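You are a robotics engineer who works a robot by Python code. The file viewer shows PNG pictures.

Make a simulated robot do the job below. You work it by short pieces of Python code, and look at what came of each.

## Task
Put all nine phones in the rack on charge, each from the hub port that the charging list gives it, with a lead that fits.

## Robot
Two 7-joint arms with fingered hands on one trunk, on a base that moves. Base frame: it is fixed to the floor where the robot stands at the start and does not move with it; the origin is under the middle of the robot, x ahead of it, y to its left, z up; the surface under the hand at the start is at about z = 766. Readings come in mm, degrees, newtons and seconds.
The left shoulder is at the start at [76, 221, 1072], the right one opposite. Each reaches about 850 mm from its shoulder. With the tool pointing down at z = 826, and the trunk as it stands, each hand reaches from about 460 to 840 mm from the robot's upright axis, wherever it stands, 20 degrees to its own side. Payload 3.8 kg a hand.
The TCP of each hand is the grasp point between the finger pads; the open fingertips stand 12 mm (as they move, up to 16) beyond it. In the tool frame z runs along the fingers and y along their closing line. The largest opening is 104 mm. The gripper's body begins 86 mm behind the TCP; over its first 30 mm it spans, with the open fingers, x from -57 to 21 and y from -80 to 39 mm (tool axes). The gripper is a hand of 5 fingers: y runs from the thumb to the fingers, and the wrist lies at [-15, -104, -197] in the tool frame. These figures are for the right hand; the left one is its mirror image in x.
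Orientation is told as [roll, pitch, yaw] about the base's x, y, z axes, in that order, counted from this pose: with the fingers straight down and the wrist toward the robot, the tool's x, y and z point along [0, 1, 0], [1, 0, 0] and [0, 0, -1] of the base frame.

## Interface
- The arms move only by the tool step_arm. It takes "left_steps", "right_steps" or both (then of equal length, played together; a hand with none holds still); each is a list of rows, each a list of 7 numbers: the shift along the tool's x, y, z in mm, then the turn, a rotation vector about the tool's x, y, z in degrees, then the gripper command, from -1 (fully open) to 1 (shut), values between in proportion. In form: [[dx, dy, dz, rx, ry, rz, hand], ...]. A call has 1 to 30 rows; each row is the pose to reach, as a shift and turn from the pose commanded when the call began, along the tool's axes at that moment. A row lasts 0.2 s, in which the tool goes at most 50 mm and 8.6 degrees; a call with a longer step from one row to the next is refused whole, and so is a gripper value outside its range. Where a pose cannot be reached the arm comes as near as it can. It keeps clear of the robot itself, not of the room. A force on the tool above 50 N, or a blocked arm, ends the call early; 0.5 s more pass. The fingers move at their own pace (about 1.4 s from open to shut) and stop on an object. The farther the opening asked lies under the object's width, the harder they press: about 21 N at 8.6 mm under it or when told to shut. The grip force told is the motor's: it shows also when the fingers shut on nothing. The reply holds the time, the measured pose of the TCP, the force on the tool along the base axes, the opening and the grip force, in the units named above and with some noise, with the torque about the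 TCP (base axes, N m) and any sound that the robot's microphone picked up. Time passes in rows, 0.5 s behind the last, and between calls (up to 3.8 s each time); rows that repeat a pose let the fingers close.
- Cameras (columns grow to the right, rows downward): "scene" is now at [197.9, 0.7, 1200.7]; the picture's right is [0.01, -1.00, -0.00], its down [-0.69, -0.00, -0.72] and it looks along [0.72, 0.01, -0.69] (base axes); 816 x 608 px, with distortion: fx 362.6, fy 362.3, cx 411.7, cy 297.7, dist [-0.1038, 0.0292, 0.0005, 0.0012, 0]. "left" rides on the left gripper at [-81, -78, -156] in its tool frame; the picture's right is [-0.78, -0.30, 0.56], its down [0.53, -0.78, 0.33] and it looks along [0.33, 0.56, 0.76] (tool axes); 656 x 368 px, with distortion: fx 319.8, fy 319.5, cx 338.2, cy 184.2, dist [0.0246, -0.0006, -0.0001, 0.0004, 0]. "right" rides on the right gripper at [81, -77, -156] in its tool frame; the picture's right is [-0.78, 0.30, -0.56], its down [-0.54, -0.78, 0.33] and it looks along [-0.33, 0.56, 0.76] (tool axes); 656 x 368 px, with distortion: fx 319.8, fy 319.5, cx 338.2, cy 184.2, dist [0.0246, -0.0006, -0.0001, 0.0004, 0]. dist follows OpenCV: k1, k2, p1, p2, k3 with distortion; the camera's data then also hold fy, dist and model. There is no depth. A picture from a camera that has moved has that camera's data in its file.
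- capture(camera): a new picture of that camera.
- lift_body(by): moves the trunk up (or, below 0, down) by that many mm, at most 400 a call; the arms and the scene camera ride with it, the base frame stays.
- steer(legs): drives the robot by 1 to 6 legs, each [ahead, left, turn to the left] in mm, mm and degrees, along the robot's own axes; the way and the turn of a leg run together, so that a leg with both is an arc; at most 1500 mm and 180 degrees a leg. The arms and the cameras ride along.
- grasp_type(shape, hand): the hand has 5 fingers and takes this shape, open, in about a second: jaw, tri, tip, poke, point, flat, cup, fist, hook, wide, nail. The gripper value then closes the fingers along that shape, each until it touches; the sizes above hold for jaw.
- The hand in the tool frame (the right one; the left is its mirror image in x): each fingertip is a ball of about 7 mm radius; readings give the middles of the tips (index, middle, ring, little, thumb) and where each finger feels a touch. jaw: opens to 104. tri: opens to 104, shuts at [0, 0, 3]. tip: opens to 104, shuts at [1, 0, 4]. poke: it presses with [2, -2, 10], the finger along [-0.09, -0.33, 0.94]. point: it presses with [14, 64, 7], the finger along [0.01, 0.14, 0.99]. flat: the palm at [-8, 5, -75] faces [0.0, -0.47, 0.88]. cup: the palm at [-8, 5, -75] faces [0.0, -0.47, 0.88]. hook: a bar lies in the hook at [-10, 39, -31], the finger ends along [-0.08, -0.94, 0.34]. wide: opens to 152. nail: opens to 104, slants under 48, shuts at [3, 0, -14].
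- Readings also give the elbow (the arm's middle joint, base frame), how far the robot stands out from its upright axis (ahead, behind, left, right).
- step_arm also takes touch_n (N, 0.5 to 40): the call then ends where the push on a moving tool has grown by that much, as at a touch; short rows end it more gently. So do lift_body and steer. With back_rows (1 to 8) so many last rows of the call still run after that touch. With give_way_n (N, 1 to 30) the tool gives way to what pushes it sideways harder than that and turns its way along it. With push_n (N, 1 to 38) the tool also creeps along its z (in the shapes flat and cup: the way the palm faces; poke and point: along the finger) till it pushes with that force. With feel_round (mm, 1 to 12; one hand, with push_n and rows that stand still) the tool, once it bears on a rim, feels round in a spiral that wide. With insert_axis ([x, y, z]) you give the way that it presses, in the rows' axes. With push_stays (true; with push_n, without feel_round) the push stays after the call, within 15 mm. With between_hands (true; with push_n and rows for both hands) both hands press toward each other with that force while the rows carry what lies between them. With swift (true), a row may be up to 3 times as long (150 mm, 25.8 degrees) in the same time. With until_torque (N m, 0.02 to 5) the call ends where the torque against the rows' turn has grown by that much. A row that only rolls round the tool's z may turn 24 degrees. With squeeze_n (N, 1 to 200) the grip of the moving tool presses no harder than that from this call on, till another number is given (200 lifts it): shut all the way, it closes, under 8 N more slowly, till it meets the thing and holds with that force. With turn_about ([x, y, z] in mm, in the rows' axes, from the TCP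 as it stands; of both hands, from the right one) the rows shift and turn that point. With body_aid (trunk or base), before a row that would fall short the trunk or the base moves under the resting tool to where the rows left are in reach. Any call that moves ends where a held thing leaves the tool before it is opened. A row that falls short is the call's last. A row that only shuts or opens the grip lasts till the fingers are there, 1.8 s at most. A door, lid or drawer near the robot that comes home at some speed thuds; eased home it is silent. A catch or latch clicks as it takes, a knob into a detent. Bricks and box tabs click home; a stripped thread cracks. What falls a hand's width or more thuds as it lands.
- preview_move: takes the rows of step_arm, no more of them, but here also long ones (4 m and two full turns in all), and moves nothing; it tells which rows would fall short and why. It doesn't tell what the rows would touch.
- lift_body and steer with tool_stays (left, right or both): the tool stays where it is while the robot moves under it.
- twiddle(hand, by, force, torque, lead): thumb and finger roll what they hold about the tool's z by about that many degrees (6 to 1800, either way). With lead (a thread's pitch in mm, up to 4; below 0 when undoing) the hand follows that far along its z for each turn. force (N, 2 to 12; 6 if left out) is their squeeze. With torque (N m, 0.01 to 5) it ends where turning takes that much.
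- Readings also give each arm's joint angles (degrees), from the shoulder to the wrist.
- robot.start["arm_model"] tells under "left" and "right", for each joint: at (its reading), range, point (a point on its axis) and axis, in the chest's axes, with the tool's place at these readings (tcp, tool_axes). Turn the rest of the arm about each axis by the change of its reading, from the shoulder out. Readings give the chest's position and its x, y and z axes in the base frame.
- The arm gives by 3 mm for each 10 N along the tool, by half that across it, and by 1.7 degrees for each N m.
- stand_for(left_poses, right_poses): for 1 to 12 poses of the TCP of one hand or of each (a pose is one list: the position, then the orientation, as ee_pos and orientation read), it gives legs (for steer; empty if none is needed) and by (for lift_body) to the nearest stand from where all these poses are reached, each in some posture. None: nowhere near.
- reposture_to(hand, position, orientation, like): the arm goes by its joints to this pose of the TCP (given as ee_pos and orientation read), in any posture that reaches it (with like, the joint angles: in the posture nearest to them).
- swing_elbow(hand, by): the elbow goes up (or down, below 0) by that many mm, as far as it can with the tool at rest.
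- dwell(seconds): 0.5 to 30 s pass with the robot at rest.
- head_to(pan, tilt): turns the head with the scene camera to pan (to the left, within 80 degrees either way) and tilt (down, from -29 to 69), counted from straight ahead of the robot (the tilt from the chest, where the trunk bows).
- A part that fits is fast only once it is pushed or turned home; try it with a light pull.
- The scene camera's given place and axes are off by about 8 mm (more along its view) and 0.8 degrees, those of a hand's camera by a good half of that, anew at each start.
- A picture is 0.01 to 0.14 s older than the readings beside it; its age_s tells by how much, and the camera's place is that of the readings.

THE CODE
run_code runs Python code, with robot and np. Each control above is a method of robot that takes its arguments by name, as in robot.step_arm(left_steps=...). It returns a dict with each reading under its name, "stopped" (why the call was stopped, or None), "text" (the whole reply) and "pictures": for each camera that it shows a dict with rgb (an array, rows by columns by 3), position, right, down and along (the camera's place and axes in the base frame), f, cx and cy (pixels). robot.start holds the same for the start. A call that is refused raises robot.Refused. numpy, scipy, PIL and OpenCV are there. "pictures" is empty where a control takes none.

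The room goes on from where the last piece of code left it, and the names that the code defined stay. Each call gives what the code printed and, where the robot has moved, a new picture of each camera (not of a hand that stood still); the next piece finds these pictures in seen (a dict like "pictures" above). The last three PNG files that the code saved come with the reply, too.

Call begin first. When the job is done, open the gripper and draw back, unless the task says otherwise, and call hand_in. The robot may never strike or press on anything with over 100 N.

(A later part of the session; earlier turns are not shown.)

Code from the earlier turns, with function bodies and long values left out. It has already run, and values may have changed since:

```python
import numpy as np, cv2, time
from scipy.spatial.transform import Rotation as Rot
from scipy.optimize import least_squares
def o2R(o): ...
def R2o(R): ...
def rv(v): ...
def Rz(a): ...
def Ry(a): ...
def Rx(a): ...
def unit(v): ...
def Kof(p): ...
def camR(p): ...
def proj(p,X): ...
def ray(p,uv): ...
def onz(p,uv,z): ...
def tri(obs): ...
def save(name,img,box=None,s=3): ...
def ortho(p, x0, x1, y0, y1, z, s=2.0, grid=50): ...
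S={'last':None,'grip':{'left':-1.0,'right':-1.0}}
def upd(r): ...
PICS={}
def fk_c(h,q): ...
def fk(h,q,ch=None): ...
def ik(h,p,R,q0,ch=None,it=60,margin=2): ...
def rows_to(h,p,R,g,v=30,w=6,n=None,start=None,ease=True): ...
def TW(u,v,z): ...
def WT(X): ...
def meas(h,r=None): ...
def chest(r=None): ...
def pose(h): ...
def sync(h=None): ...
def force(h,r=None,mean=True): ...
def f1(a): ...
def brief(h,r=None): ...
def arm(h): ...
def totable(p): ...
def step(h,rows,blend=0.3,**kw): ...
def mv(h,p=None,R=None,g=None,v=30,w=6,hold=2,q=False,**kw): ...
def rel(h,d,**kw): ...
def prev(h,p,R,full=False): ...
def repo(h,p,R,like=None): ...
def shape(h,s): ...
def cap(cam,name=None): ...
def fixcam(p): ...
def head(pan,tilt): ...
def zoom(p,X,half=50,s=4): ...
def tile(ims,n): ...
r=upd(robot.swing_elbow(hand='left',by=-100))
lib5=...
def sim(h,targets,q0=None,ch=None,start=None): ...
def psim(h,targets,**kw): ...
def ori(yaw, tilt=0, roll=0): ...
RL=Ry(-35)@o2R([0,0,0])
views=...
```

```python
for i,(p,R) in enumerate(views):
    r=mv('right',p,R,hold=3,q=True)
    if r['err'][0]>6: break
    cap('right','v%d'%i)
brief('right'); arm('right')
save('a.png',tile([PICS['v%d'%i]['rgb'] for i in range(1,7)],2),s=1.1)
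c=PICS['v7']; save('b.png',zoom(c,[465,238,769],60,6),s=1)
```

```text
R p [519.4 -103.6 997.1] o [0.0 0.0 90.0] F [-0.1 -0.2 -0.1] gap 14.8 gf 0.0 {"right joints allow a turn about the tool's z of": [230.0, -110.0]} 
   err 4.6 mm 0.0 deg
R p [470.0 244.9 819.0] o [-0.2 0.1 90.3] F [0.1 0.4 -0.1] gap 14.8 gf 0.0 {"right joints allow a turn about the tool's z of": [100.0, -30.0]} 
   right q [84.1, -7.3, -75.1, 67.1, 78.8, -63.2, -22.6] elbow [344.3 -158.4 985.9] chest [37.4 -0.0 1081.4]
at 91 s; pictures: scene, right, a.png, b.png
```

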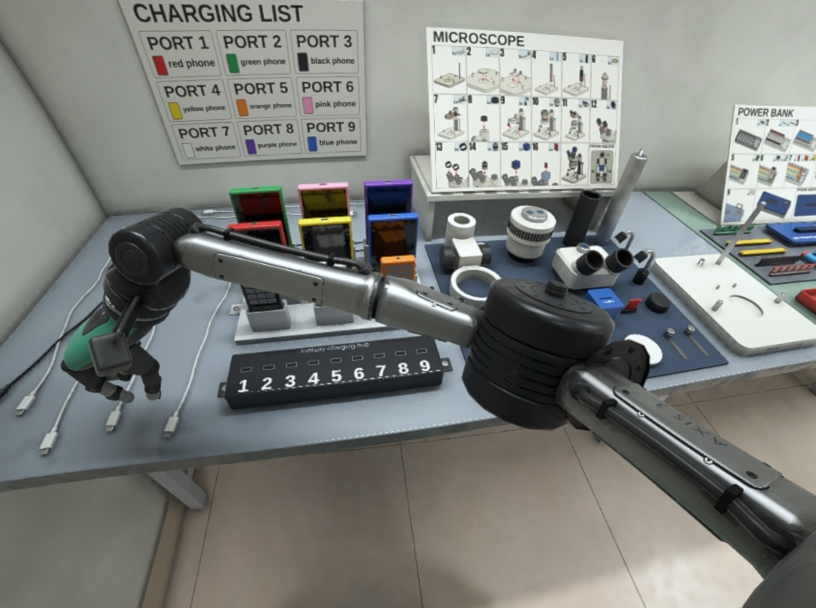

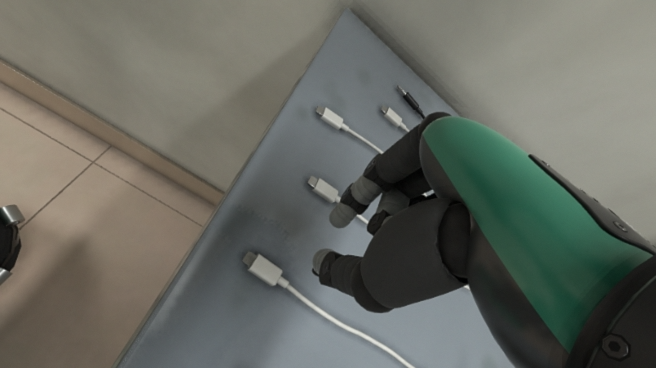

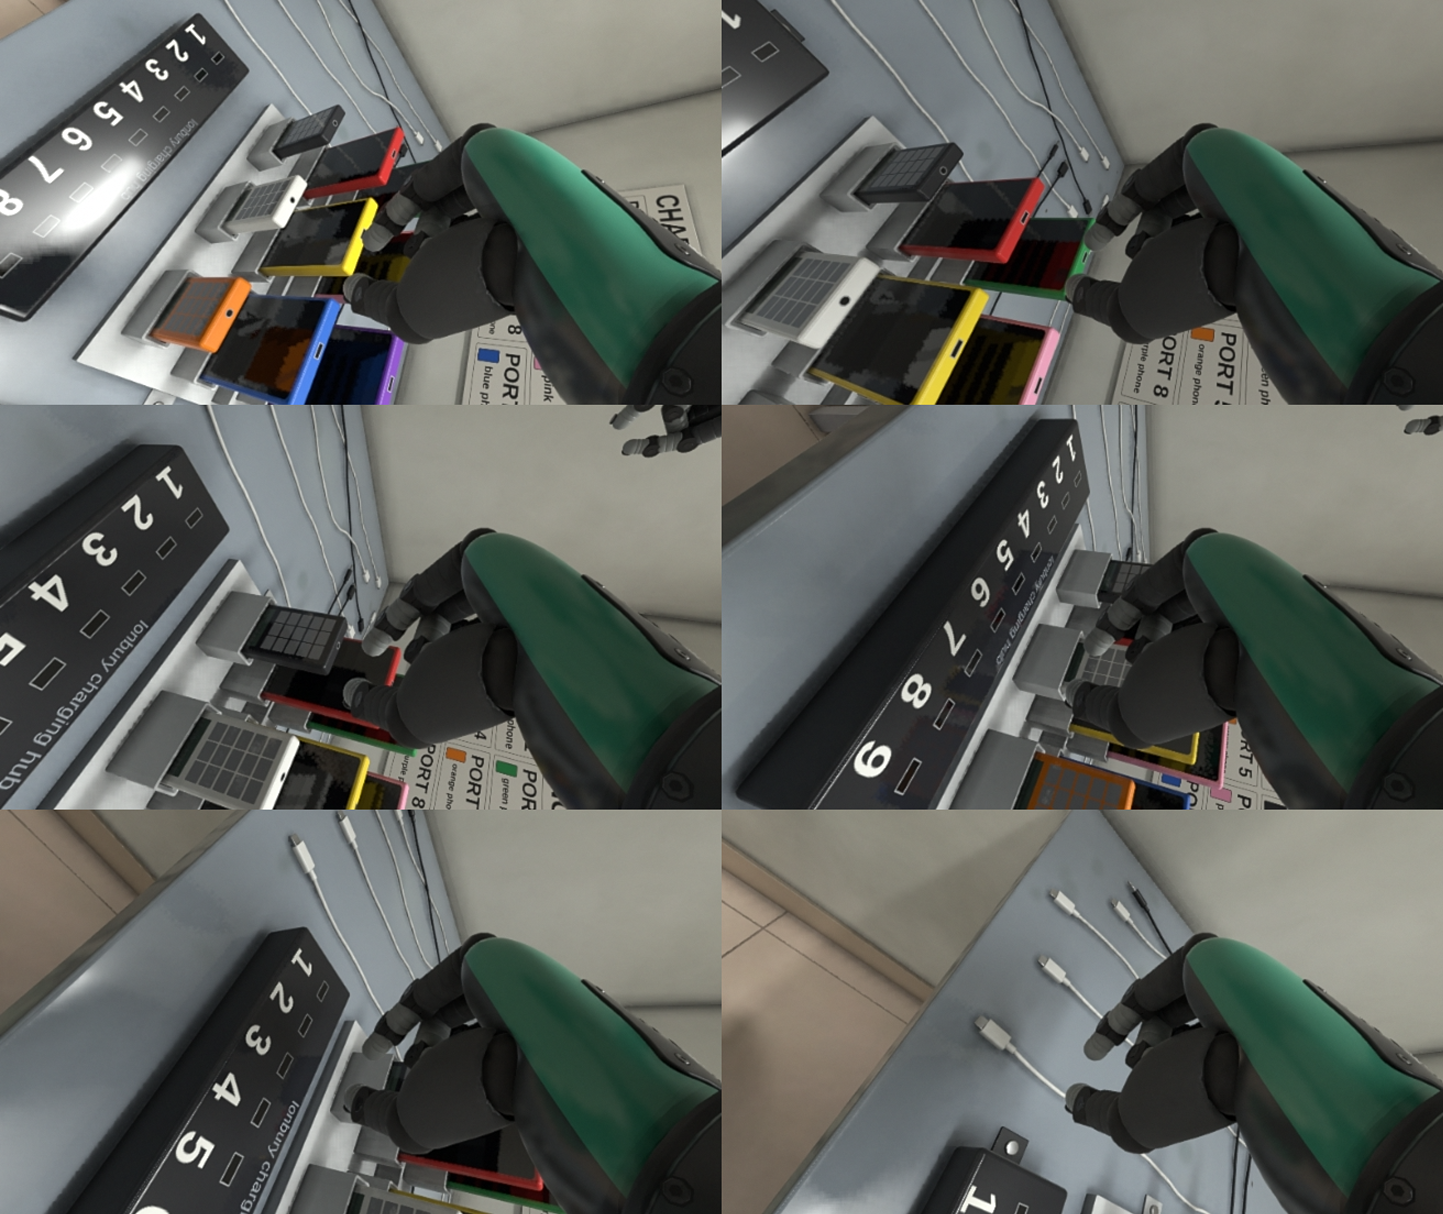

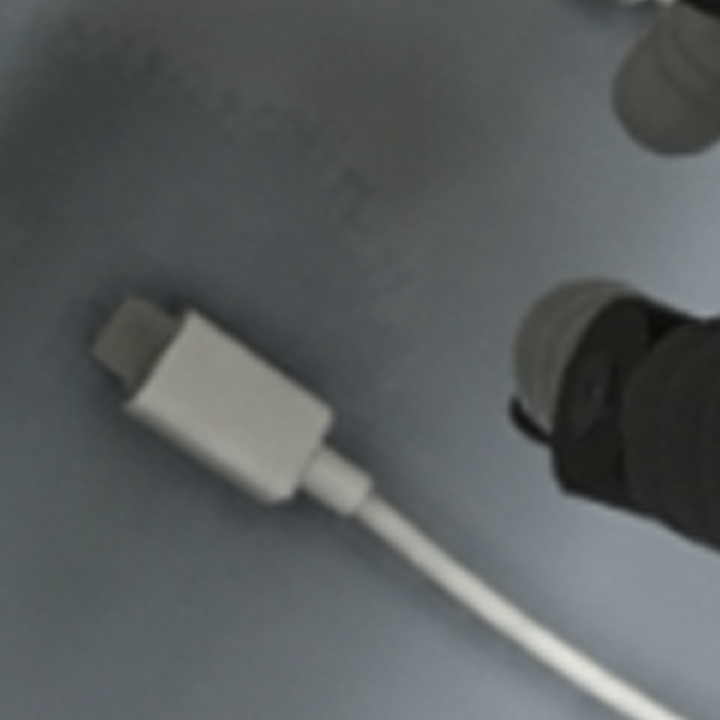

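```python
ims=[ortho(PICS[n],470,550,-130,170,796,3,grid=10) for n in ['s5','v3','v5','s4','v1']]
save('a.png',np.vstack(ims),s=1)
```

```text
at 91 s; pictures: a.png
```

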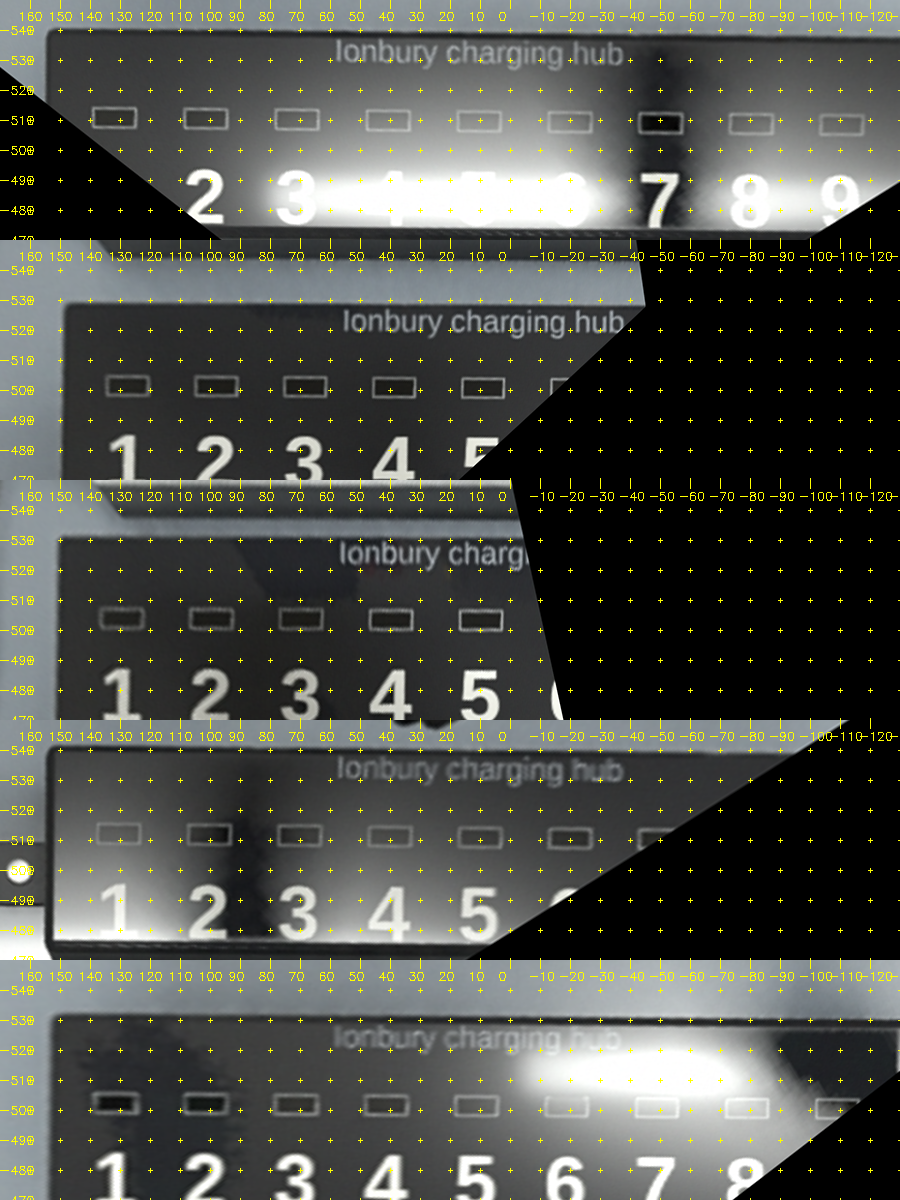

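```python
lib6 = r'''
from scipy.ndimage import gaussian_filter
def patch(p,X,hu,hv,s=5,axes=None):
    a,b=axes or (np.array([1.,0,0]),np.array([0,1.,0]))
    us=hu-(np.arange(int(2*hu*s))+.5)/s; vs=hv-(np.arange(int(2*hv*s))+.5)/s
    A,B=np.meshgrid(us,vs,indexing='ij'); W=np.array(X,float)+A[...,None]*a+B[...,None]*b
    uv=proj(p,W.reshape(-1,3)).reshape(A.shape+(2,)).astype(np.float32)
    return cv2.remap(p['rgb'],uv[...,0],uv[...,1],cv2.INTER_CUBIC)
def handmask(cam):
    m=np.zeros((368,656),np.uint8)
    pts=np.array([(655,367),(490,367),(462,295),(375,318),(305,280),(310,215),(365,150),(425,105),(470,112),(560,165),(655,245)])
    if cam=='left': pts[:,0]=676-pts[:,0]; pts[:,0]=np.where(pts[:,0]<25,0,pts[:,0])
    cv2.fillPoly(m,[pts.astype(np.int32)],1); return m
HM={c:handmask(c) for c in('left','right')}
def visible(p,X,mg=8,hm=True):
    c=(np.array(X)-p['position'])@camR(p)
    if c[2]<30 or np.hypot(c[0],c[1])>1.5*c[2]: return False
    u,v=proj(p,X); H,W=p['rgb'].shape[:2]
    if not(mg<u<W-mg and mg<v<H-mg): return False
    return not(hm and p['cam'] in HM and HM[p['cam']][int(v),int(u)])
def tmpl(kind,s=5,blur=0.5):
    hu,hv={'A':(5.5,9.5),'C':(3.6,7.5),'B':(4.2,4.2)}[kind]
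    us=hu-(np.arange(int(2*hu*s))+.5)/s; vs=hv-(np.arange(int(2*hv*s))+.5)/s
    A,B=np.meshgrid(us,vs,indexing='ij')
    if kind=='A': T=((abs(A)<3.7)&(abs(B)<7.5))*1.0-((abs(A)<2.9)&(abs(B)<6.7))*1.15
    if kind=='C': T=((abs(A)<2.6)&(abs(B)<5.6))*0.5-((abs(A)<1.9)&(abs(B)<4.8))*1.5
    if kind=='B': r=np.hypot(A,B); T=(r<3.3)*0.5-(r<2.5)*1.5
    return gaussian_filter(T,blur*s).astype(np.float32)
def findsock(p,X,kind,rng=9,s=5,T=None):
    T=tmpl(kind,s) if T is None else T
    hu,hv=T.shape[0]/2/s+rng,T.shape[1]/2/s+rng
    g=patch(p,X,hu,hv,s).astype(np.float32).mean(2)
    if kind=='A': g=g-gaussian_filter(g,2*s); T=T-gaussian_filter(T,2*s)
    M=cv2.matchTemplate(g,T,cv2.TM_CCOEFF_NORMED); i,j=np.unravel_index(M.argmax(),M.shape)
    def sub(a,k): return 0 if k in(0,len(a)-1) else 0.5*(a[k-1]-a[k+1])/(a[k-1]-2*a[k]+a[k+1])
    ii=i+sub(M[:,j],i); jj=j+sub(M[i],j)
    Y=np.array(X,float)+[hu-(ii+T.shape[0]/2)/s,hv-(jj+T.shape[1]/2)/s,0]
    return Y,float(M.max())
CAL={c:np.zeros(6) for c in('left','right','scene')}
def applycal(p,c6,n6=None):
    q=dict(p); raw=p['raw']; R=camR(raw); pos=raw['position']+R@c6[:3]; R=R@rv(c6[3:])
    if n6 is not None: pos=pos+n6[:3]; R=rv(n6[3:])@R
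    q['position']=pos; q['right'],q['down'],q['along']=R.T
    return q
def fixcam(p):
    p.update(applycal(p,CAL[p['cam']])); return p
'''
open('lib6.py','w').write(lib6); exec(lib6)
for n,p in PICS.items():
    if 'cam' not in p: p['cam']='scene'
LM={'p%d'%i:np.array([506,130-30*(i-1),796.]) for i in range(1,10)}
OBS=[]
rn=[n for n in PICS if PICS[n]['cam']=='right']
for n in rn:
    p=PICS[n]; row=[]
    for k,X in LM.items():
        if visible(p,X,12):
            Y,sc=findsock(p,X,'A'); row.append('%s:%.2f'%(k,sc))
            if sc>0.55: OBS.append((n,k,proj(p,Y)))
    print(n,row)
def BA(OBS,LM,cams=('right',),sp=0.8,sr=0.1,spx=0.4,verbose=True):
    names=sorted(set(o[0] for o in OBS)); ks=sorted(set(o[1] for o in OBS))
    by={n:([ks.index(o[1]) for o in OBS if o[0]==n],np.array([o[2] for o in OBS if o[0]==n])) for n in names}
    nc=6*len(cams); x0=np.r_[np.concatenate([CAL[c] for c in cams]),np.zeros(6*len(names)),np.concatenate([LM[k] for k in ks])]
    def f(x,split=False):
        C={c:x[6*i:6*i+6] for i,c in enumerate(cams)}; N=x[nc:nc+6*len(names)].reshape(-1,6); X=x[nc+6*len(names):].reshape(-1,3); e=[]
        for i,n in enumerate(names):
            q=applycal(PICS[n],C.get(PICS[n]['cam'],CAL[PICS[n]['cam']]),N[i]); e.append((proj(q,X[by[n][0]])-by[n][1]))
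        if split: return C,N,X,e
        r=np.concatenate(e).ravel()/spx; r=np.sign(r)*np.sqrt(2*4*(np.sqrt(1+r*r/4)-1))
        return np.r_[r,(N/([sp]*3+[sr]*3)).ravel(),np.concatenate([C[c]/([6]*3+[0.8]*3) for c in cams])]
    s=least_squares(f,x0,x_scale='jac',max_nfev=30); C,N,X,e=f(s.x,True)
    if verbose:
        for c in cams: print(c,C[c])
        for i,n in enumerate(names): print(n,N[i],'rms %.2f'%np.sqrt((e[i]**2).mean()),len(e[i]))
    return C,dict(zip(names,N)),dict(zip(ks,X)),dict(zip(names,e))
C,N,X,E=BA(OBS,LM)
for k in X: print(k,X[k])
```

```text
s0 []
s1 []
s2 ['p1:0.93', 'p2:0.93', 'p3:0.93']
s3 ['p1:0.62', 'p2:0.58', 'p3:0.65', 'p4:0.89', 'p5:0.74']
s4 ['p1:0.95', 'p2:0.95', 'p3:0.96', 'p4:0.94', 'p5:0.94', 'p6:0.92']
s5 ['p1:0.93', 'p2:0.94', 'p3:0.94', 'p4:0.95', 'p5:0.95', 'p6:0.94', 'p7:0.95', 'p8:0.95', 'p9:0.94']
start_right ['p2:0.81', 'p3:0.68', 'p4:0.64', 'p5:0.63', 'p6:0.63', 'p7:0.86', 'p8:0.79', 'p9:0.74']
v0 ['p1:0.78', 'p2:0.80', 'p3:0.84', 'p4:0.85', 'p5:0.88', 'p6:0.86', 'p7:0.60', 'p8:0.48', 'p9:0.75']
v1 ['p1:0.89', 'p2:0.90', 'p3:0.93', 'p4:0.93', 'p5:0.92', 'p6:0.65', 'p7:0.68', 'p8:0.70', 'p9:0.52']
v2 ['p1:0.90']
v3 ['p1:0.89', 'p2:0.89', 'p3:0.90', 'p4:0.89', 'p5:0.87']
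v4 ['p1:0.76', 'p2:0.76', 'p3:0.82', 'p4:0.83', 'p5:0.85', 'p6:0.88', 'p7:0.89', 'p8:0.90', 'p9:0.91']
v5 ['p1:0.91', 'p2:0.93', 'p3:0.94', 'p4:0.93', 'p5:0.92']
v6 []
v7 []
right [-1.51  4.16  1.46 -0.19  0.43 -0.17]
s2 [-0.03  0.28 -0.01  0.03  0.   -0.01] rms 0.07 3
s3 [ 0.43 -0.33 -0.41 -0.02 -0.03 -0.02] rms 0.11 5
s4 [-0.78  0.16  0.03  0.    0.05  0.  ] rms 0.05 6
s5 [ 0.12  0.66 -0.15  0.05 -0.01  0.01] rms 0.03 9
start_right [ 0.37 -0.38  0.09 -0.04 -0.04 -0.02] rms 0.06 8
v0 [ 0.02  0.09 -0.11 -0.01  0.    0.02] rms 0.04 8
v1 [ 0.33 -0.75 -0.09 -0.06 -0.03 -0.02] rms 0.04 8
v2 [-0.68  0.01 -0.03 -0.    0.06  0.03] rms 0.07 1
v3 [ 0.49  0.01  0.87  0.02 -0.06 -0.  ] rms 0.06 5
v4 [-0.41  0.44 -0.33 -0.    0.03  0.02] rms 0.04 9
v5 [ 0.15 -0.2   0.14 -0.01 -0.01 -0.01] rms 0.02 5
p1 [508.37 126.2  795.5 ]
p2 [508.07  96.25 795.58]
p3 [507.77  66.32 795.7 ]
p4 [507.47  36.39 795.68]
p5 [507.18   6.5  795.73]
p6 [506.89 -23.4  795.82]
p7 [506.49 -53.32 795.96]
p8 [506.13 -83.19 796.15]
p9 [ 505.84 -113.05  796.2 ]
at 91 s; pictures: none, as the robot has not moved
```

```python
CAL['right']=C['right']; LM.update(X)
for n in rn: fixcam(PICS[n])
k=1/1.25
man={'red':[('s0',(157,156)),('s2',(380,697-460)),('s3',(1191-820,576-460))],
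'green':[('s0',(250,83)),('s1',(1136-820,246)),('s3',(1258-820,517-460))],
'yellow':[('s0',(296,287)),('s2',(430,841-460)),('s5',(1287-820,965-920))],
'pink':[('s0',(373,213)),('start_right',(960/3/k,254/3/k))],
'blue':[('s0',(414,398)),('start_right',(1034/3/k,600/3/k))],
'purple':[('s1',(1378-820,393)),('s5',(1445-820,1031-920))],
'black':[('s0',(54,244)),('s2',(285,730-460)),('s3',(1114-820,647-460))],
'white':[('s0',(207,371)),('s2',(330,880-460)),('s5',(1202-820,1042-920))],
'orange':[('s3',(1318-820,853-460)),('start_right',(889/3/k,741/3/k))]}
for ph,o in man.items():
    X_,e=tri([(PICS[n],np.array(uv)*k) for n,uv in o]); LM[ph]=X_; print(ph,X_,np.array(e))
best={'red':'s0','green':'s0','yellow':'s0','pink':'s0','blue':'s0','purple':'s1','black':'s3','white':'s5','orange':'v1'}
save('a.png',tile([patch(PICS[best[ph]],LM[ph],14,45,5) for ph in ['green','pink','purple','red','yellow','blue','black','white','orange']],3),s=1)
```

```text
red [664.7  105.2  921.67] [1.6  0.67 1.3 ]
green [719.21 104.01 951.55] [0.92 0.86 1.36]
yellow [662.33   4.08 924.88] [0.87 1.05 1.24]
pink [716.88   4.44 951.97] [0.92 0.71]
blue [660.95 -94.42 924.95] [1.17 0.9 ]
purple [716.55 -96.14 952.05] [0.25 0.27]
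black [609.51 105.39 883.62] [1.5  0.44 1.39]
white [608.13   4.47 885.58] [0.49 0.62 0.39]
orange [605.96 -93.21 887.21] [0.43 0.38]
at 91 s; pictures: a.png
```

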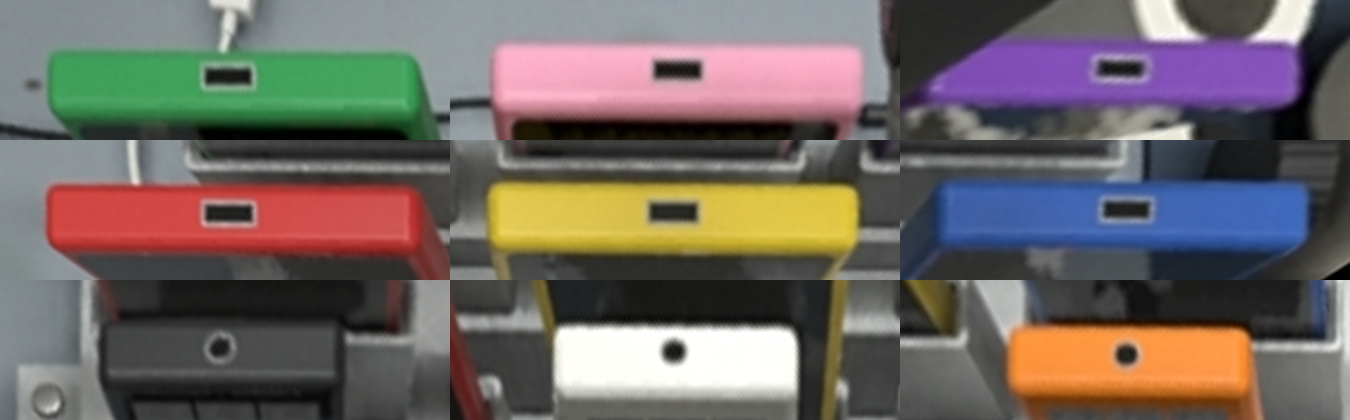

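```python
KIND={k:'A' for k in LM if k[0]=='p' and k!='pink' and k!='purple'}
KIND.update({k:'C' for k in ['red','green','yellow','pink','blue','purple']}); KIND.update({k:'B' for k in ['black','white','orange']})
for n in rn:
    p=PICS[n]; row=[]
    for k in man:
        if visible(p,LM[k],12) and p['position'][2]-LM[k][2]>60:
            Y,sc=findsock(p,LM[k],KIND[k],rng=3.0)
            d=np.linalg.norm(Y-LM[k])
            if sc>0.7 and d<3: OBS.append((n,k,proj(p,Y))); row.append('%s:%.2f'%(k,sc))
    #print(n,row)
C,N,X,E=BA(OBS,LM)
for k in X: print(k,X[k],sum(o[1]==k for o in OBS))
CAL['right']=C['right']; LM.update(X)
for n in rn: fixcam(PICS[n])
c=PICS['v7']; c2=PICS['v6']
save('a.png',tile([ortho(c,440,500,215,255,772,10,grid=10),ortho(c2,440,500,215,255,772,10,grid=10),ortho(PICS['s4'],440,500,215,255,772,10,grid=10)],3),s=1)
```

```text
right [-0.86  4.45  1.39 -0.19  0.34 -0.04]
s0 [ 0.03  0.4   0.19  0.04  0.   -0.02] rms 0.07 6
s1 [-0.02  0.37 -0.05  0.02  0.    0.  ] rms 0.03 2
s2 [ 0.01  0.06 -0.4   0.03 -0.   -0.04] rms 0.07 6
s3 [ 0.64 -0.64 -1.21 -0.01 -0.02 -0.06] rms 0.08 8
s4 [-0.82  0.17  0.35 -0.02  0.03  0.03] rms 0.05 9
s5 [ 0.13  0.77 -0.26  0.02  0.    0.04] rms 0.05 12
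start_right [ 0.42 -0.65  0.03 -0.04 -0.03 -0.03] rms 0.06 13
v0 [-0.09  0.22  0.03  0.01  0.    0.03] rms 0.04 10
v1 [ 0.27 -0.8   0.22 -0.08 -0.03 -0.  ] rms 0.06 13
v2 [-0.67 -0.34  0.41 -0.02  0.04  0.03] rms 0.06 5
v3 [ 0.59  0.01  0.83  0.02 -0.06 -0.01] rms 0.05 5
v4 [-0.55  0.54 -0.35  0.01  0.03  0.02] rms 0.04 9
v5 [ 0.06 -0.12  0.21  0.01 -0.01 -0.01] rms 0.03 5
blue [661.31 -95.2  923.51] 3
green [718.43 103.74 951.55] 4
orange [606.49 -94.4  885.82] 3
p1 [508.29 125.97 796.1 ] 10
p2 [507.95  96.05 796.16] 10
p3 [507.62  66.16 796.25] 10
p4 [507.3   36.27 796.18] 9
p5 [506.97   6.41 796.2 ] 9
p6 [506.67 -23.48 796.25] 6
p7 [506.24 -53.39 796.36] 5
p8 [505.86 -83.24 796.5 ] 4
p9 [ 505.52 -113.05  796.53] 4
pink [717.26   3.97 951.56] 4
purple [716.52 -95.72 951.07] 4
red [663.64 104.33 923.54] 7
white [607.84   5.2  885.54] 6
yellow [662.53   4.57 923.53] 5
at 91 s; pictures: a.png
```

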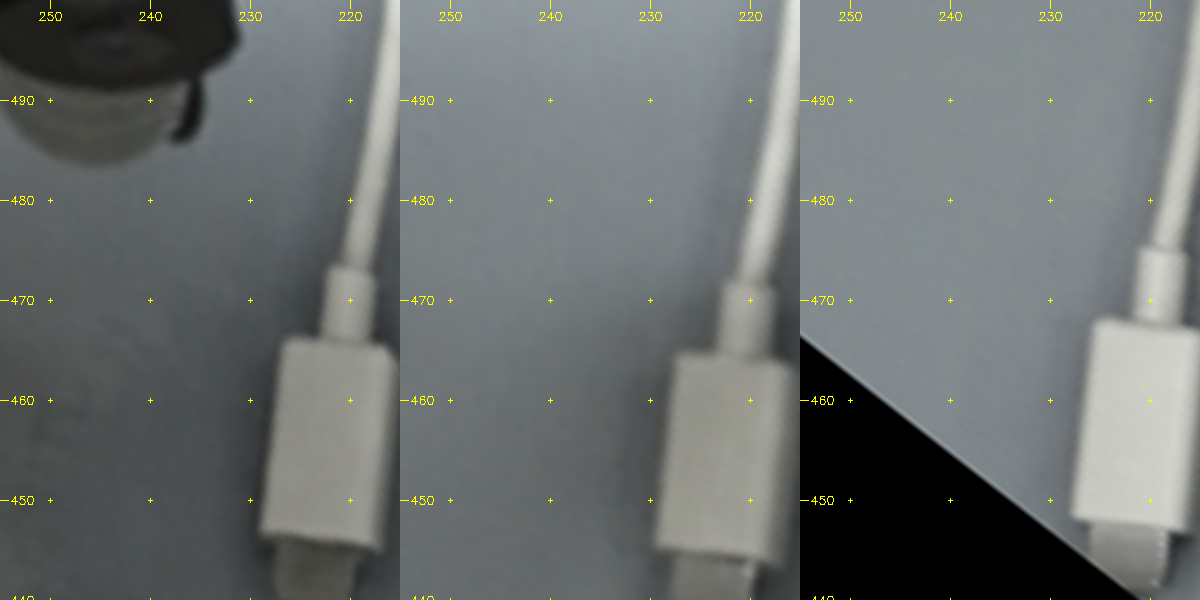

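```python
YAW0=-0.66
mv('right',[480,230,900],ori(90,0),q=True)
Rf=lambda yaw,p: Rz(yaw)@Ry(-p)@o2R([0,0,0])   # fingers pitched forward by p, then yawed
views=[([580,250,900],Rf(45,10)),([700,250,960],Rf(25,30)),([780,150,1030],Rf(10,30)),([800,-20,1040],Rf(0,30))]
psim('right',views)
for i,(p,R) in enumerate(views): print(prev('right',p,R))
```

```text
[580.0 250.0 900.0] q [108  -7 -96  65  70 -46  38] e 0 max 0 elbow [361.4 -158.8 1093.2] Vmax -159
[700.0 250.0 960.0] q [109 -16 -99  45  44 -39  66] e 0 max 0 elbow [347.7 -114.1 1094.5] Vmax -114
[780.0 150.0 1030.0] q [113 -18 -95  26  53 -43  54] e 0 max 0 elbow [340.4 -102.7 1115.1] Vmax -103
[800.0 -20.0 1040.0] q [117  11 -99  57  47 -51  66] e 0 max 0 elbow [360.3 -247.8 1137.9] Vmax -138
every row is in reach
every row is in reach
every row is in reach
every row is in reach
at 92 s; pictures: scene, right
```

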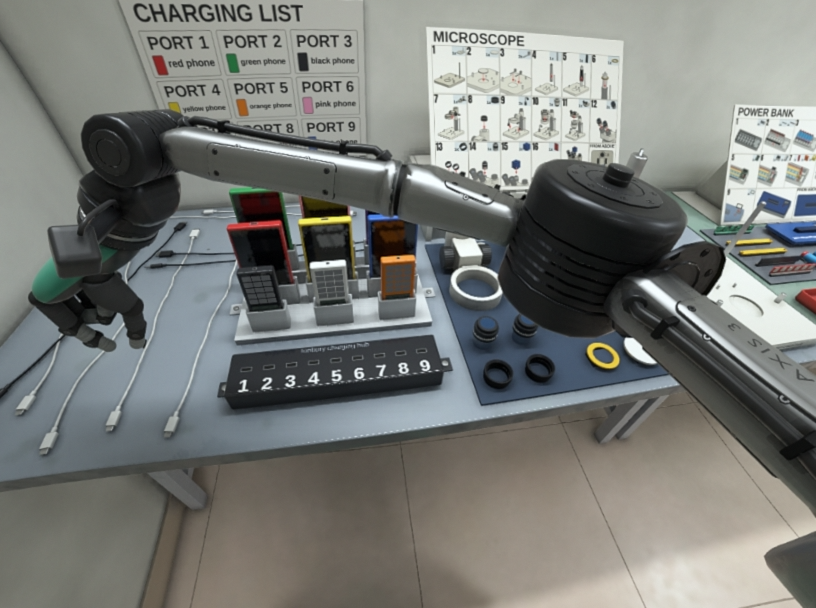

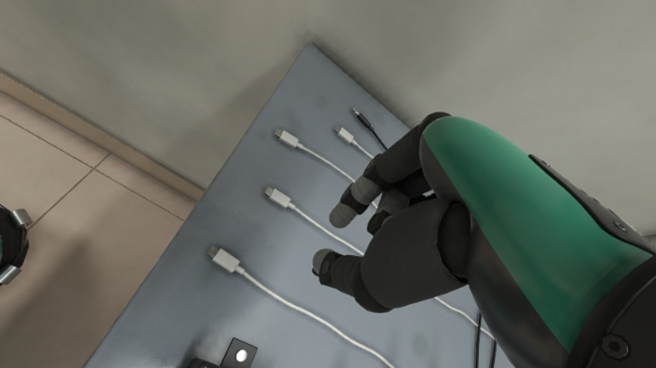

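```python
for i,(p,R) in enumerate(views):
    r=mv('right',p,R,hold=3,q=True)
    if r['err'][0]>6: break
    cap('right','w%d'%i)
arm('right')
save('a.png',tile([PICS['w%d'%i]['rgb'] for i in range(4)],2),s=1.25)
save('b.png',ortho(PICS['w1'],600,1060,130,600,769,2.2,grid=50),s=1)
```

```text
right q [111.6, 11.7, -88.8, 57.4, 40.6, -53.7, 62.1] elbow [361.9 -250.6 1119.7] chest [35.5 -0.9 1081.8]
at 100 s; pictures: scene, right, a.png, b.png
```

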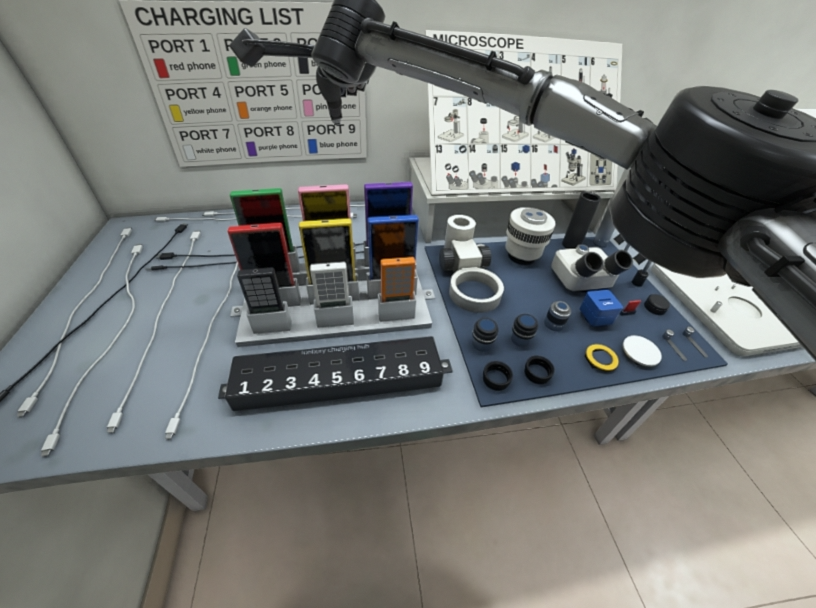

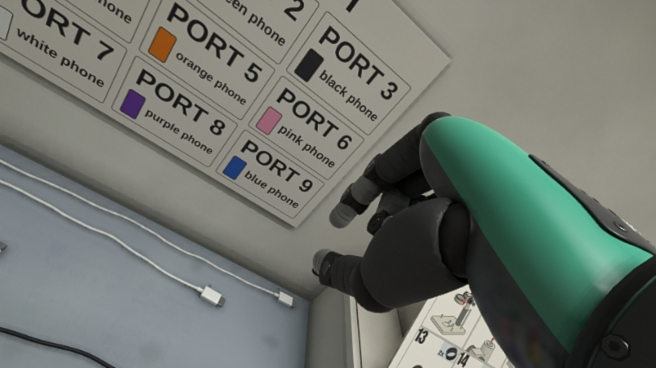

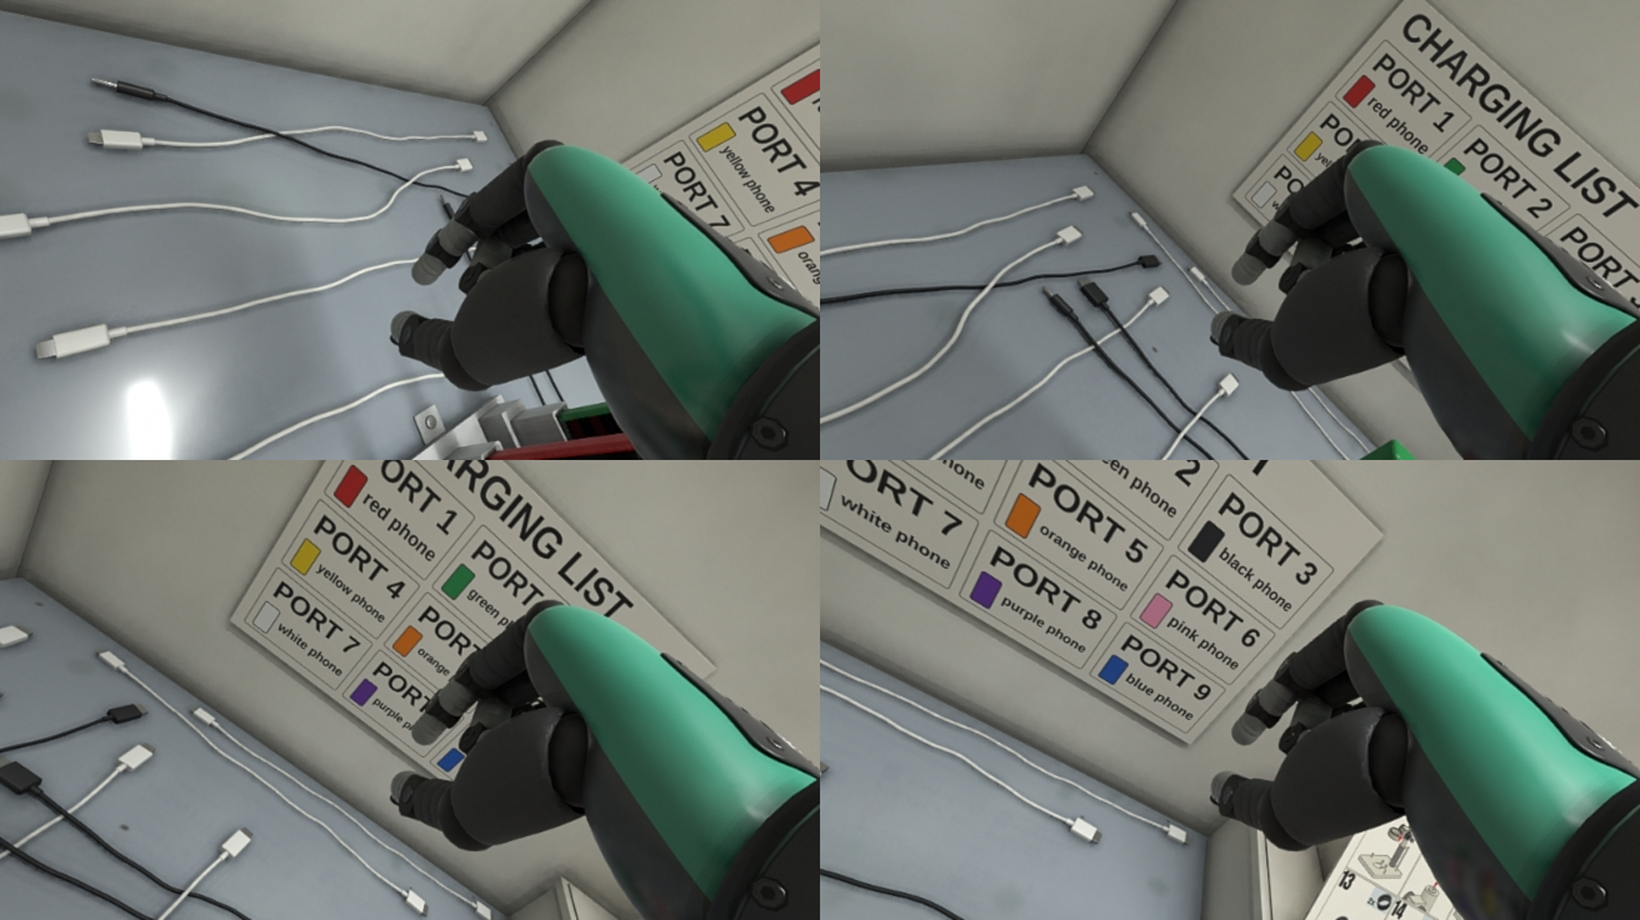

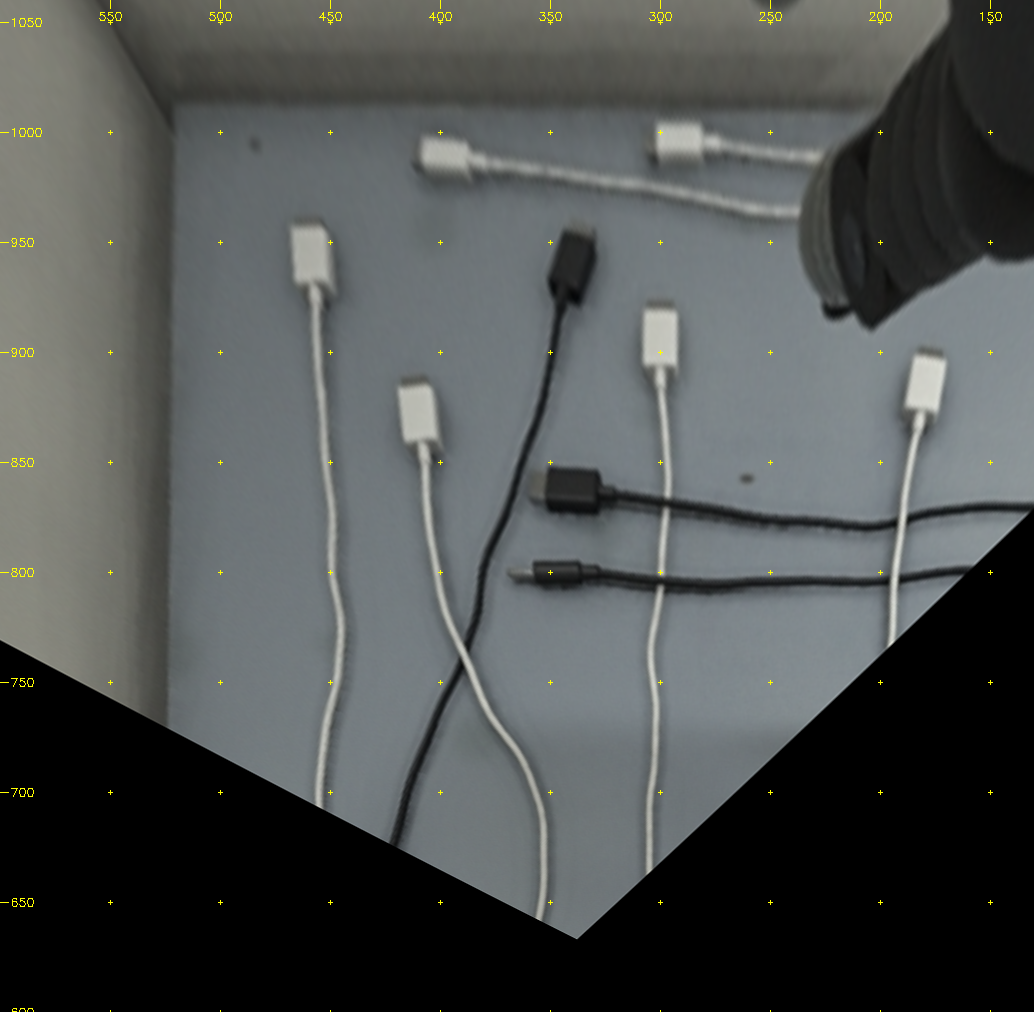

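```python
lib7 = r'''
BOX={'table':([418,-1500,735],[1012,523,766]),'hub':([470,-135,766],[536,148,796]),'rack':([570,-140,766],[745,150,822]),
 'mic1':([430,-700,766],[600,-165,815]),'mic2':([600,-700,766],[760,-165,880]),'shelf':([740,-900,766],[1012,-150,900]),'poster':([830,-700,880],[1012,-170,1250]),
 'wallL':([-2000,555,0],[1100,700,3000]),'wallB':([1020,-2000,0],[1200,700,3000])}
for _k in ['red','green','yellow','pink','blue','purple']: BOX[_k]=(LM[_k]-[7,38,150],LM[_k]+[7,38,0])
for _k in ['black','white','orange']: BOX[_k]=(LM[_k]-[8,25,110],LM[_k]+[8,25,0])
def seg(a,b,r0,r1=None,n=6):
    r1=r0 if r1 is None else r1; t=np.linspace(0,1,n)[:,None]
    return np.c_[np.array(a)*(1-t)+np.array(b)*t,r0*(1-t)+r1*t]
HSP={'wrist':seg([-15,-104,-197],[-15,-50,-132],58,42,4),'palm':np.vstack([seg([2,-35,-110],[2,35,-78],22,16),seg([-38,-35,-110],[-38,32,-78],22,17)]),
 'cam':seg([84,-83,-163],[20,-85,-165],27,14,4),'index':np.vstack([seg([0,40,-75],[0,42,-35],11),seg([0,42,-35],[0,28,-12],10,8,4)]),
 'thumb':np.vstack([seg([0,-35,-85],[0,-46,-45],20,13),seg([0,-46,-45],[0,-30,-14],11,8,4)]),
 'curl':np.vstack([seg([-15,32,-40],[-12,2,-38],10,9,3),seg([-32,30,-48],[-28,0,-46],10,9,3),seg([-47,28,-58],[-40,0,-55],9,9,3)])}
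def spheres(h,p,R,q=None,ch=None):
    out={}
    for k,s in HSP.items():
        s=s.copy()
        if h=='left': s[:,0]*=-1
        out[k]=np.c_[s[:,:3]@R.T+p,s[:,3]]
    if q is not None:
        pts=fk(h,q,ch)[2]; out['elbow']=np.c_[pts[3:4],83]; out['fore']=seg(pts[3],pts[5],42,48,10); out['upper']=seg(pts[1],pts[3],50,45,6)
    return out
def clear(h,p,R,q=None,ch=None,n=3):
    res=[]
    for k,s in spheres(h,np.array(p,float),R,q,ch).items():
        for b,(lo,hi) in BOX.items():
            d=(np.linalg.norm(np.maximum(np.maximum(np.array(lo)-s[:,:3],s[:,:3]-np.array(hi)),0),axis=1)-s[:,3]).min()
            res.append((round(float(d)),k,b))
    return sorted(res)[:n]
def plan(h,targets,q0=None,ch=None,show=True):
    q=np.array(S['last'][h+'_joint angles'] if q0 is None else q0,float); p0,Rc=pose(h) if q0 is None else fk(h,q,ch)[:2]
    ok=True; worst=1e9
    for p,R in targets:
        p=np.array(p,float); d=Rot.from_matrix(Rc.T@R).as_rotvec()
        n=max(1,int(np.linalg.norm(p-p0)/25),int(np.degrees(np.linalg.norm(d))/6)); emax=0; cl={}
        for i in range(1,n+1):
            pi,Ri=p0+(p-p0)*i/n,Rc@Rot.from_rotvec(d*i/n).as_matrix()
            q,e=ik(h,pi,Ri,q,ch,it=15); emax=max(emax,e)
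            for c in clear(h,pi,Ri,q,ch): cl[c[1:]]=min(cl.get(c[1:],1e9),c[0])
        cl=sorted((v,)+k for k,v in cl.items())[:3]; worst=min(worst,cl[0][0]); ok&=emax<3
        if show: print(f1(p),'q',np.round(q).astype(int),'e%.0f/%.0f'%(e,emax),'el',np.round(fk(h,q,ch)[2][3]).astype(int),' '.join('%s-%s:%d'%(a,b,v) for v,a,b in cl))
        p0,Rc=p,R
    return ok,worst,q
'''
open('lib7.py','w').write(lib7); exec(lib7)
k=1/1.25
# wall corner line: two views, intersect vertical planes
def vline(obs):
    A=[];b=[]
    for p,uv in obs:
        d=ray(p,uv); nrm=unit([-d[1],d[0]]); A.append(nrm); b.append(nrm@p['position'][:2])
    return np.linalg.lstsq(np.array(A),np.array(b),rcond=None)[0]
print('corner',vline([(PICS['w0'],np.array([560,28])*k),(PICS['w1'],np.array([1160-820,45])*k),(PICS['w2'],np.array([45,490-460])*k),(PICS['v1'],np.array([700,88])/1.1)]))
print('list corner',tri([(PICS['w1'],np.array([1233-820,192])*k),(PICS['w2'],np.array([230,625-460])*k)]))
print('list corner2',tri([(PICS['w3'],np.array([1383-820,535-460])*k),(PICS['w2'],np.array([717,667-460])*k)]))
for tl in [0,-20,-30,-40]:
    plan('right',[([600,100,1040],ori(60,0)),([480,222,900],ori(84,tl)),([456,222,776],ori(84,tl))])
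```

```text
corner [1020.12  527.19]
list corner (array([1023.55,  327.21,  874.33]), [2.6191097381189747, 3.337700710447128])
list corner2 (array([1036.52,  -91.02, 1169.36]), [0.21351619942869104, 0.1940970208414488])
[600.0 100.0 1040.0] q [113   8 -75  63  94 -72  -4] e0/0 el [ 361 -237 1131] thumb-pink:81 thumb-purple:94 index-green:99
[480.0 222.0 900.0] q [100  -1 -82  73  91 -61 -12] e0/0 el [ 365 -188 1060] thumb-black:111 index-red:113 curl-red:117
[456.0 222.0 776.0] q [ 89   0 -91  77  83 -49 -10] e0/0 el [ 357 -195 1003] index-table:14 thumb-table:16 thumb-hub:29
[600.0 100.0 1040.0] q [113   8 -75  63  94 -72  -4] e0/0 el [ 361 -237 1131] thumb-pink:81 thumb-purple:94 index-green:99
[480.0 222.0 900.0] q [ 95  -8 -75  53 106 -71 -21] e0/0 el [ 357 -155 1042] curl-red:102 curl-black:105 palm-black:107
[456.0 222.0 776.0] q [ 83  -6 -81  57 101 -61 -25] e0/0 el [ 346 -165  979] index-table:13 thumb-table:15 thumb-hub:22
[600.0 100.0 1040.0] q [113   8 -75  63  94 -72  -4] e0/0 el [ 361 -237 1131] thumb-pink:81 thumb-purple:94 index-green:99
[480.0 222.0 900.0] q [ 94 -13 -72  39 112 -78 -26] e0/0 el [ 349 -128 1040] palm-black:89 palm-red:91 wrist-red:92
[456.0 222.0 776.0] q [ 82 -11 -77  43 108 -69 -31] e0/0 el [ 337 -137  977] index-table:12 wrist-black:13 thumb-table:14
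[600.0 100.0 1040.0] q [113   8 -75  63  94 -72  -4] e0/0 el [ 361 -237 1131] thumb-pink:81 thumb-purple:94 index-green:99
[480.0 222.0 900.0] q [ 99 -21 -84  20 134 -83 -33] e3/3 el [ 335  -91 1055] wrist-red:65 palm-black:71 palm-red:73
[456.0 222.0 776.0] q [ 86 -21 -90  20 133 -76 -41] e2/2 el [325 -91 996] wrist-black:-19 fore-black:-7 index-table:11
at 100 s; pictures: none, as the robot has not moved
```

```python
BOX['wallL'][0][1]=535; BOX['wallB'][0][0]=1028
mv('right',[600,100,1040],ori(60,0),q=True)
mv('right',[480,240,900],ori(84,-25),q=True)
mv('right',[460,260,795],ori(84,-25),g=0.6); arm('right')
def down(h,d,n=2.0,stepmm=2,**kw):
    p,R=pose(h); k=max(1,int(np.ceil(d/stepmm)))
    rows=[list(R.T@np.array([0,0,-d*(i+1)/k]))+[0,0,0,S['grip'][h]] for i in range(k)]
    r=step(h,rows,touch_n=n,**kw); brief(h); return r
r=down('right',26,2.0,1.5); print(r['text'])
```

```text
R p [461.6 259.5 794.2] o [25.0 -0.1 84.0] F [0.6 0.1 -0.7] gap 19.8 gf 0.0 {"right joints allow a turn about the tool's z of": [70.0, 0.0]} 
   right q [88.9, -18.0, -85.4, 36.7, 115.2, -64.5, -32.3] elbow [337.6 -105.5 1003.9] chest [38.1 -0.6 1081.3]
R p [461.0 259.8 772.8] o [24.9 -0.1 84.0] F [1.1 -0.0 1.7] gap 20.2 gf 0.0 {'right_touch': [None, None, None, None, [-5.1, -20.4, 11.8]], "right joints allow a turn about the tool's z of": [70.0, 0.0], 'stopped in row 18 (right hand)': "the force on the tool changed by as much as was asked; the commanded pose now lies on the row's line, as far along as the tool got"} STOP stopped in row 18 (right hand): the force on the tool changed by as much as was asked; the commanded pose now lies on the row's line, as far along as the tool got
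t: 111.1
left_ee_pos: [654.3, 222.4, 1098.8]
left_orientation: [-0.2, -34.7, -14.4]
left_ft_force: [0.0, -0.4, 0.8]
left_wrist_torque: [-0.01, -0.01, -0.02]
left_finger_gap: 16.4
left_gripper_force: 0.0
left_shape: tip
left_fingertips: [[-0.7, 14.2, 3.6], [9.0, -2.9, -45.8], [25.1, -7.0, -54.8], [37.2, -9.0, -61.4], [-0.6, -15.5, 3.4]]
left_joint angles: [50.7, 35.0, 16.9, 117.6, 38.1, -87.4, 3.5]
left_elbow: [331.2, 321.1, 905.7]
right_ee_pos: [511.4, 136.1, 772.8]
right_orientation: [24.9, -0.1, 69.5]
right_ft_force: [1.1, -0.3, 1.7]
right_wrist_torque: [-0.01, 0.02, -0.03]
right_finger_gap: 20.2
right_gripper_force: 0.0
right_shape: tip
right_fingertips: [[0.4, 16.9, 4.7], [-9.5, -4.8, -46.6], [-25.1, -7.3, -55.1], [-36.3, -8.6, -61.7], [-0.6, -18.8, 3.0]]
right_touch: [-, -, -, -, [-5.1, -20.4, 11.8]]
right_joint angles: [86.5, -19.0, -85.4, 34.4, 114.1, -63.9, -34.6]
right_elbow: [295.8, -178.6, 996.9]
right joints allow a turn about the tool's z of: [70.0, 0.0]
trunk travel left (down, up): [-158.0, 298.0]
robot x, y, heading: [-1.8, -3.1, -14.6]
stands out: [604.0, 356.0, 462.0, 332.0]
chest position: [36.6, -10.0, 1081.3]
chest axes: [[0.9414, -0.2462, -0.2307], [0.253, 0.9675, 0.0], [0.2232, -0.0583, 0.973]]
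head pan, tilt: [-10.0, 29.9]
stopped in row 18 (right hand): the force on the tool changed by as much as was asked; the commanded pose now lies on the row's line, as far along as the tool got
at 111 s; pictures: scene, right
```

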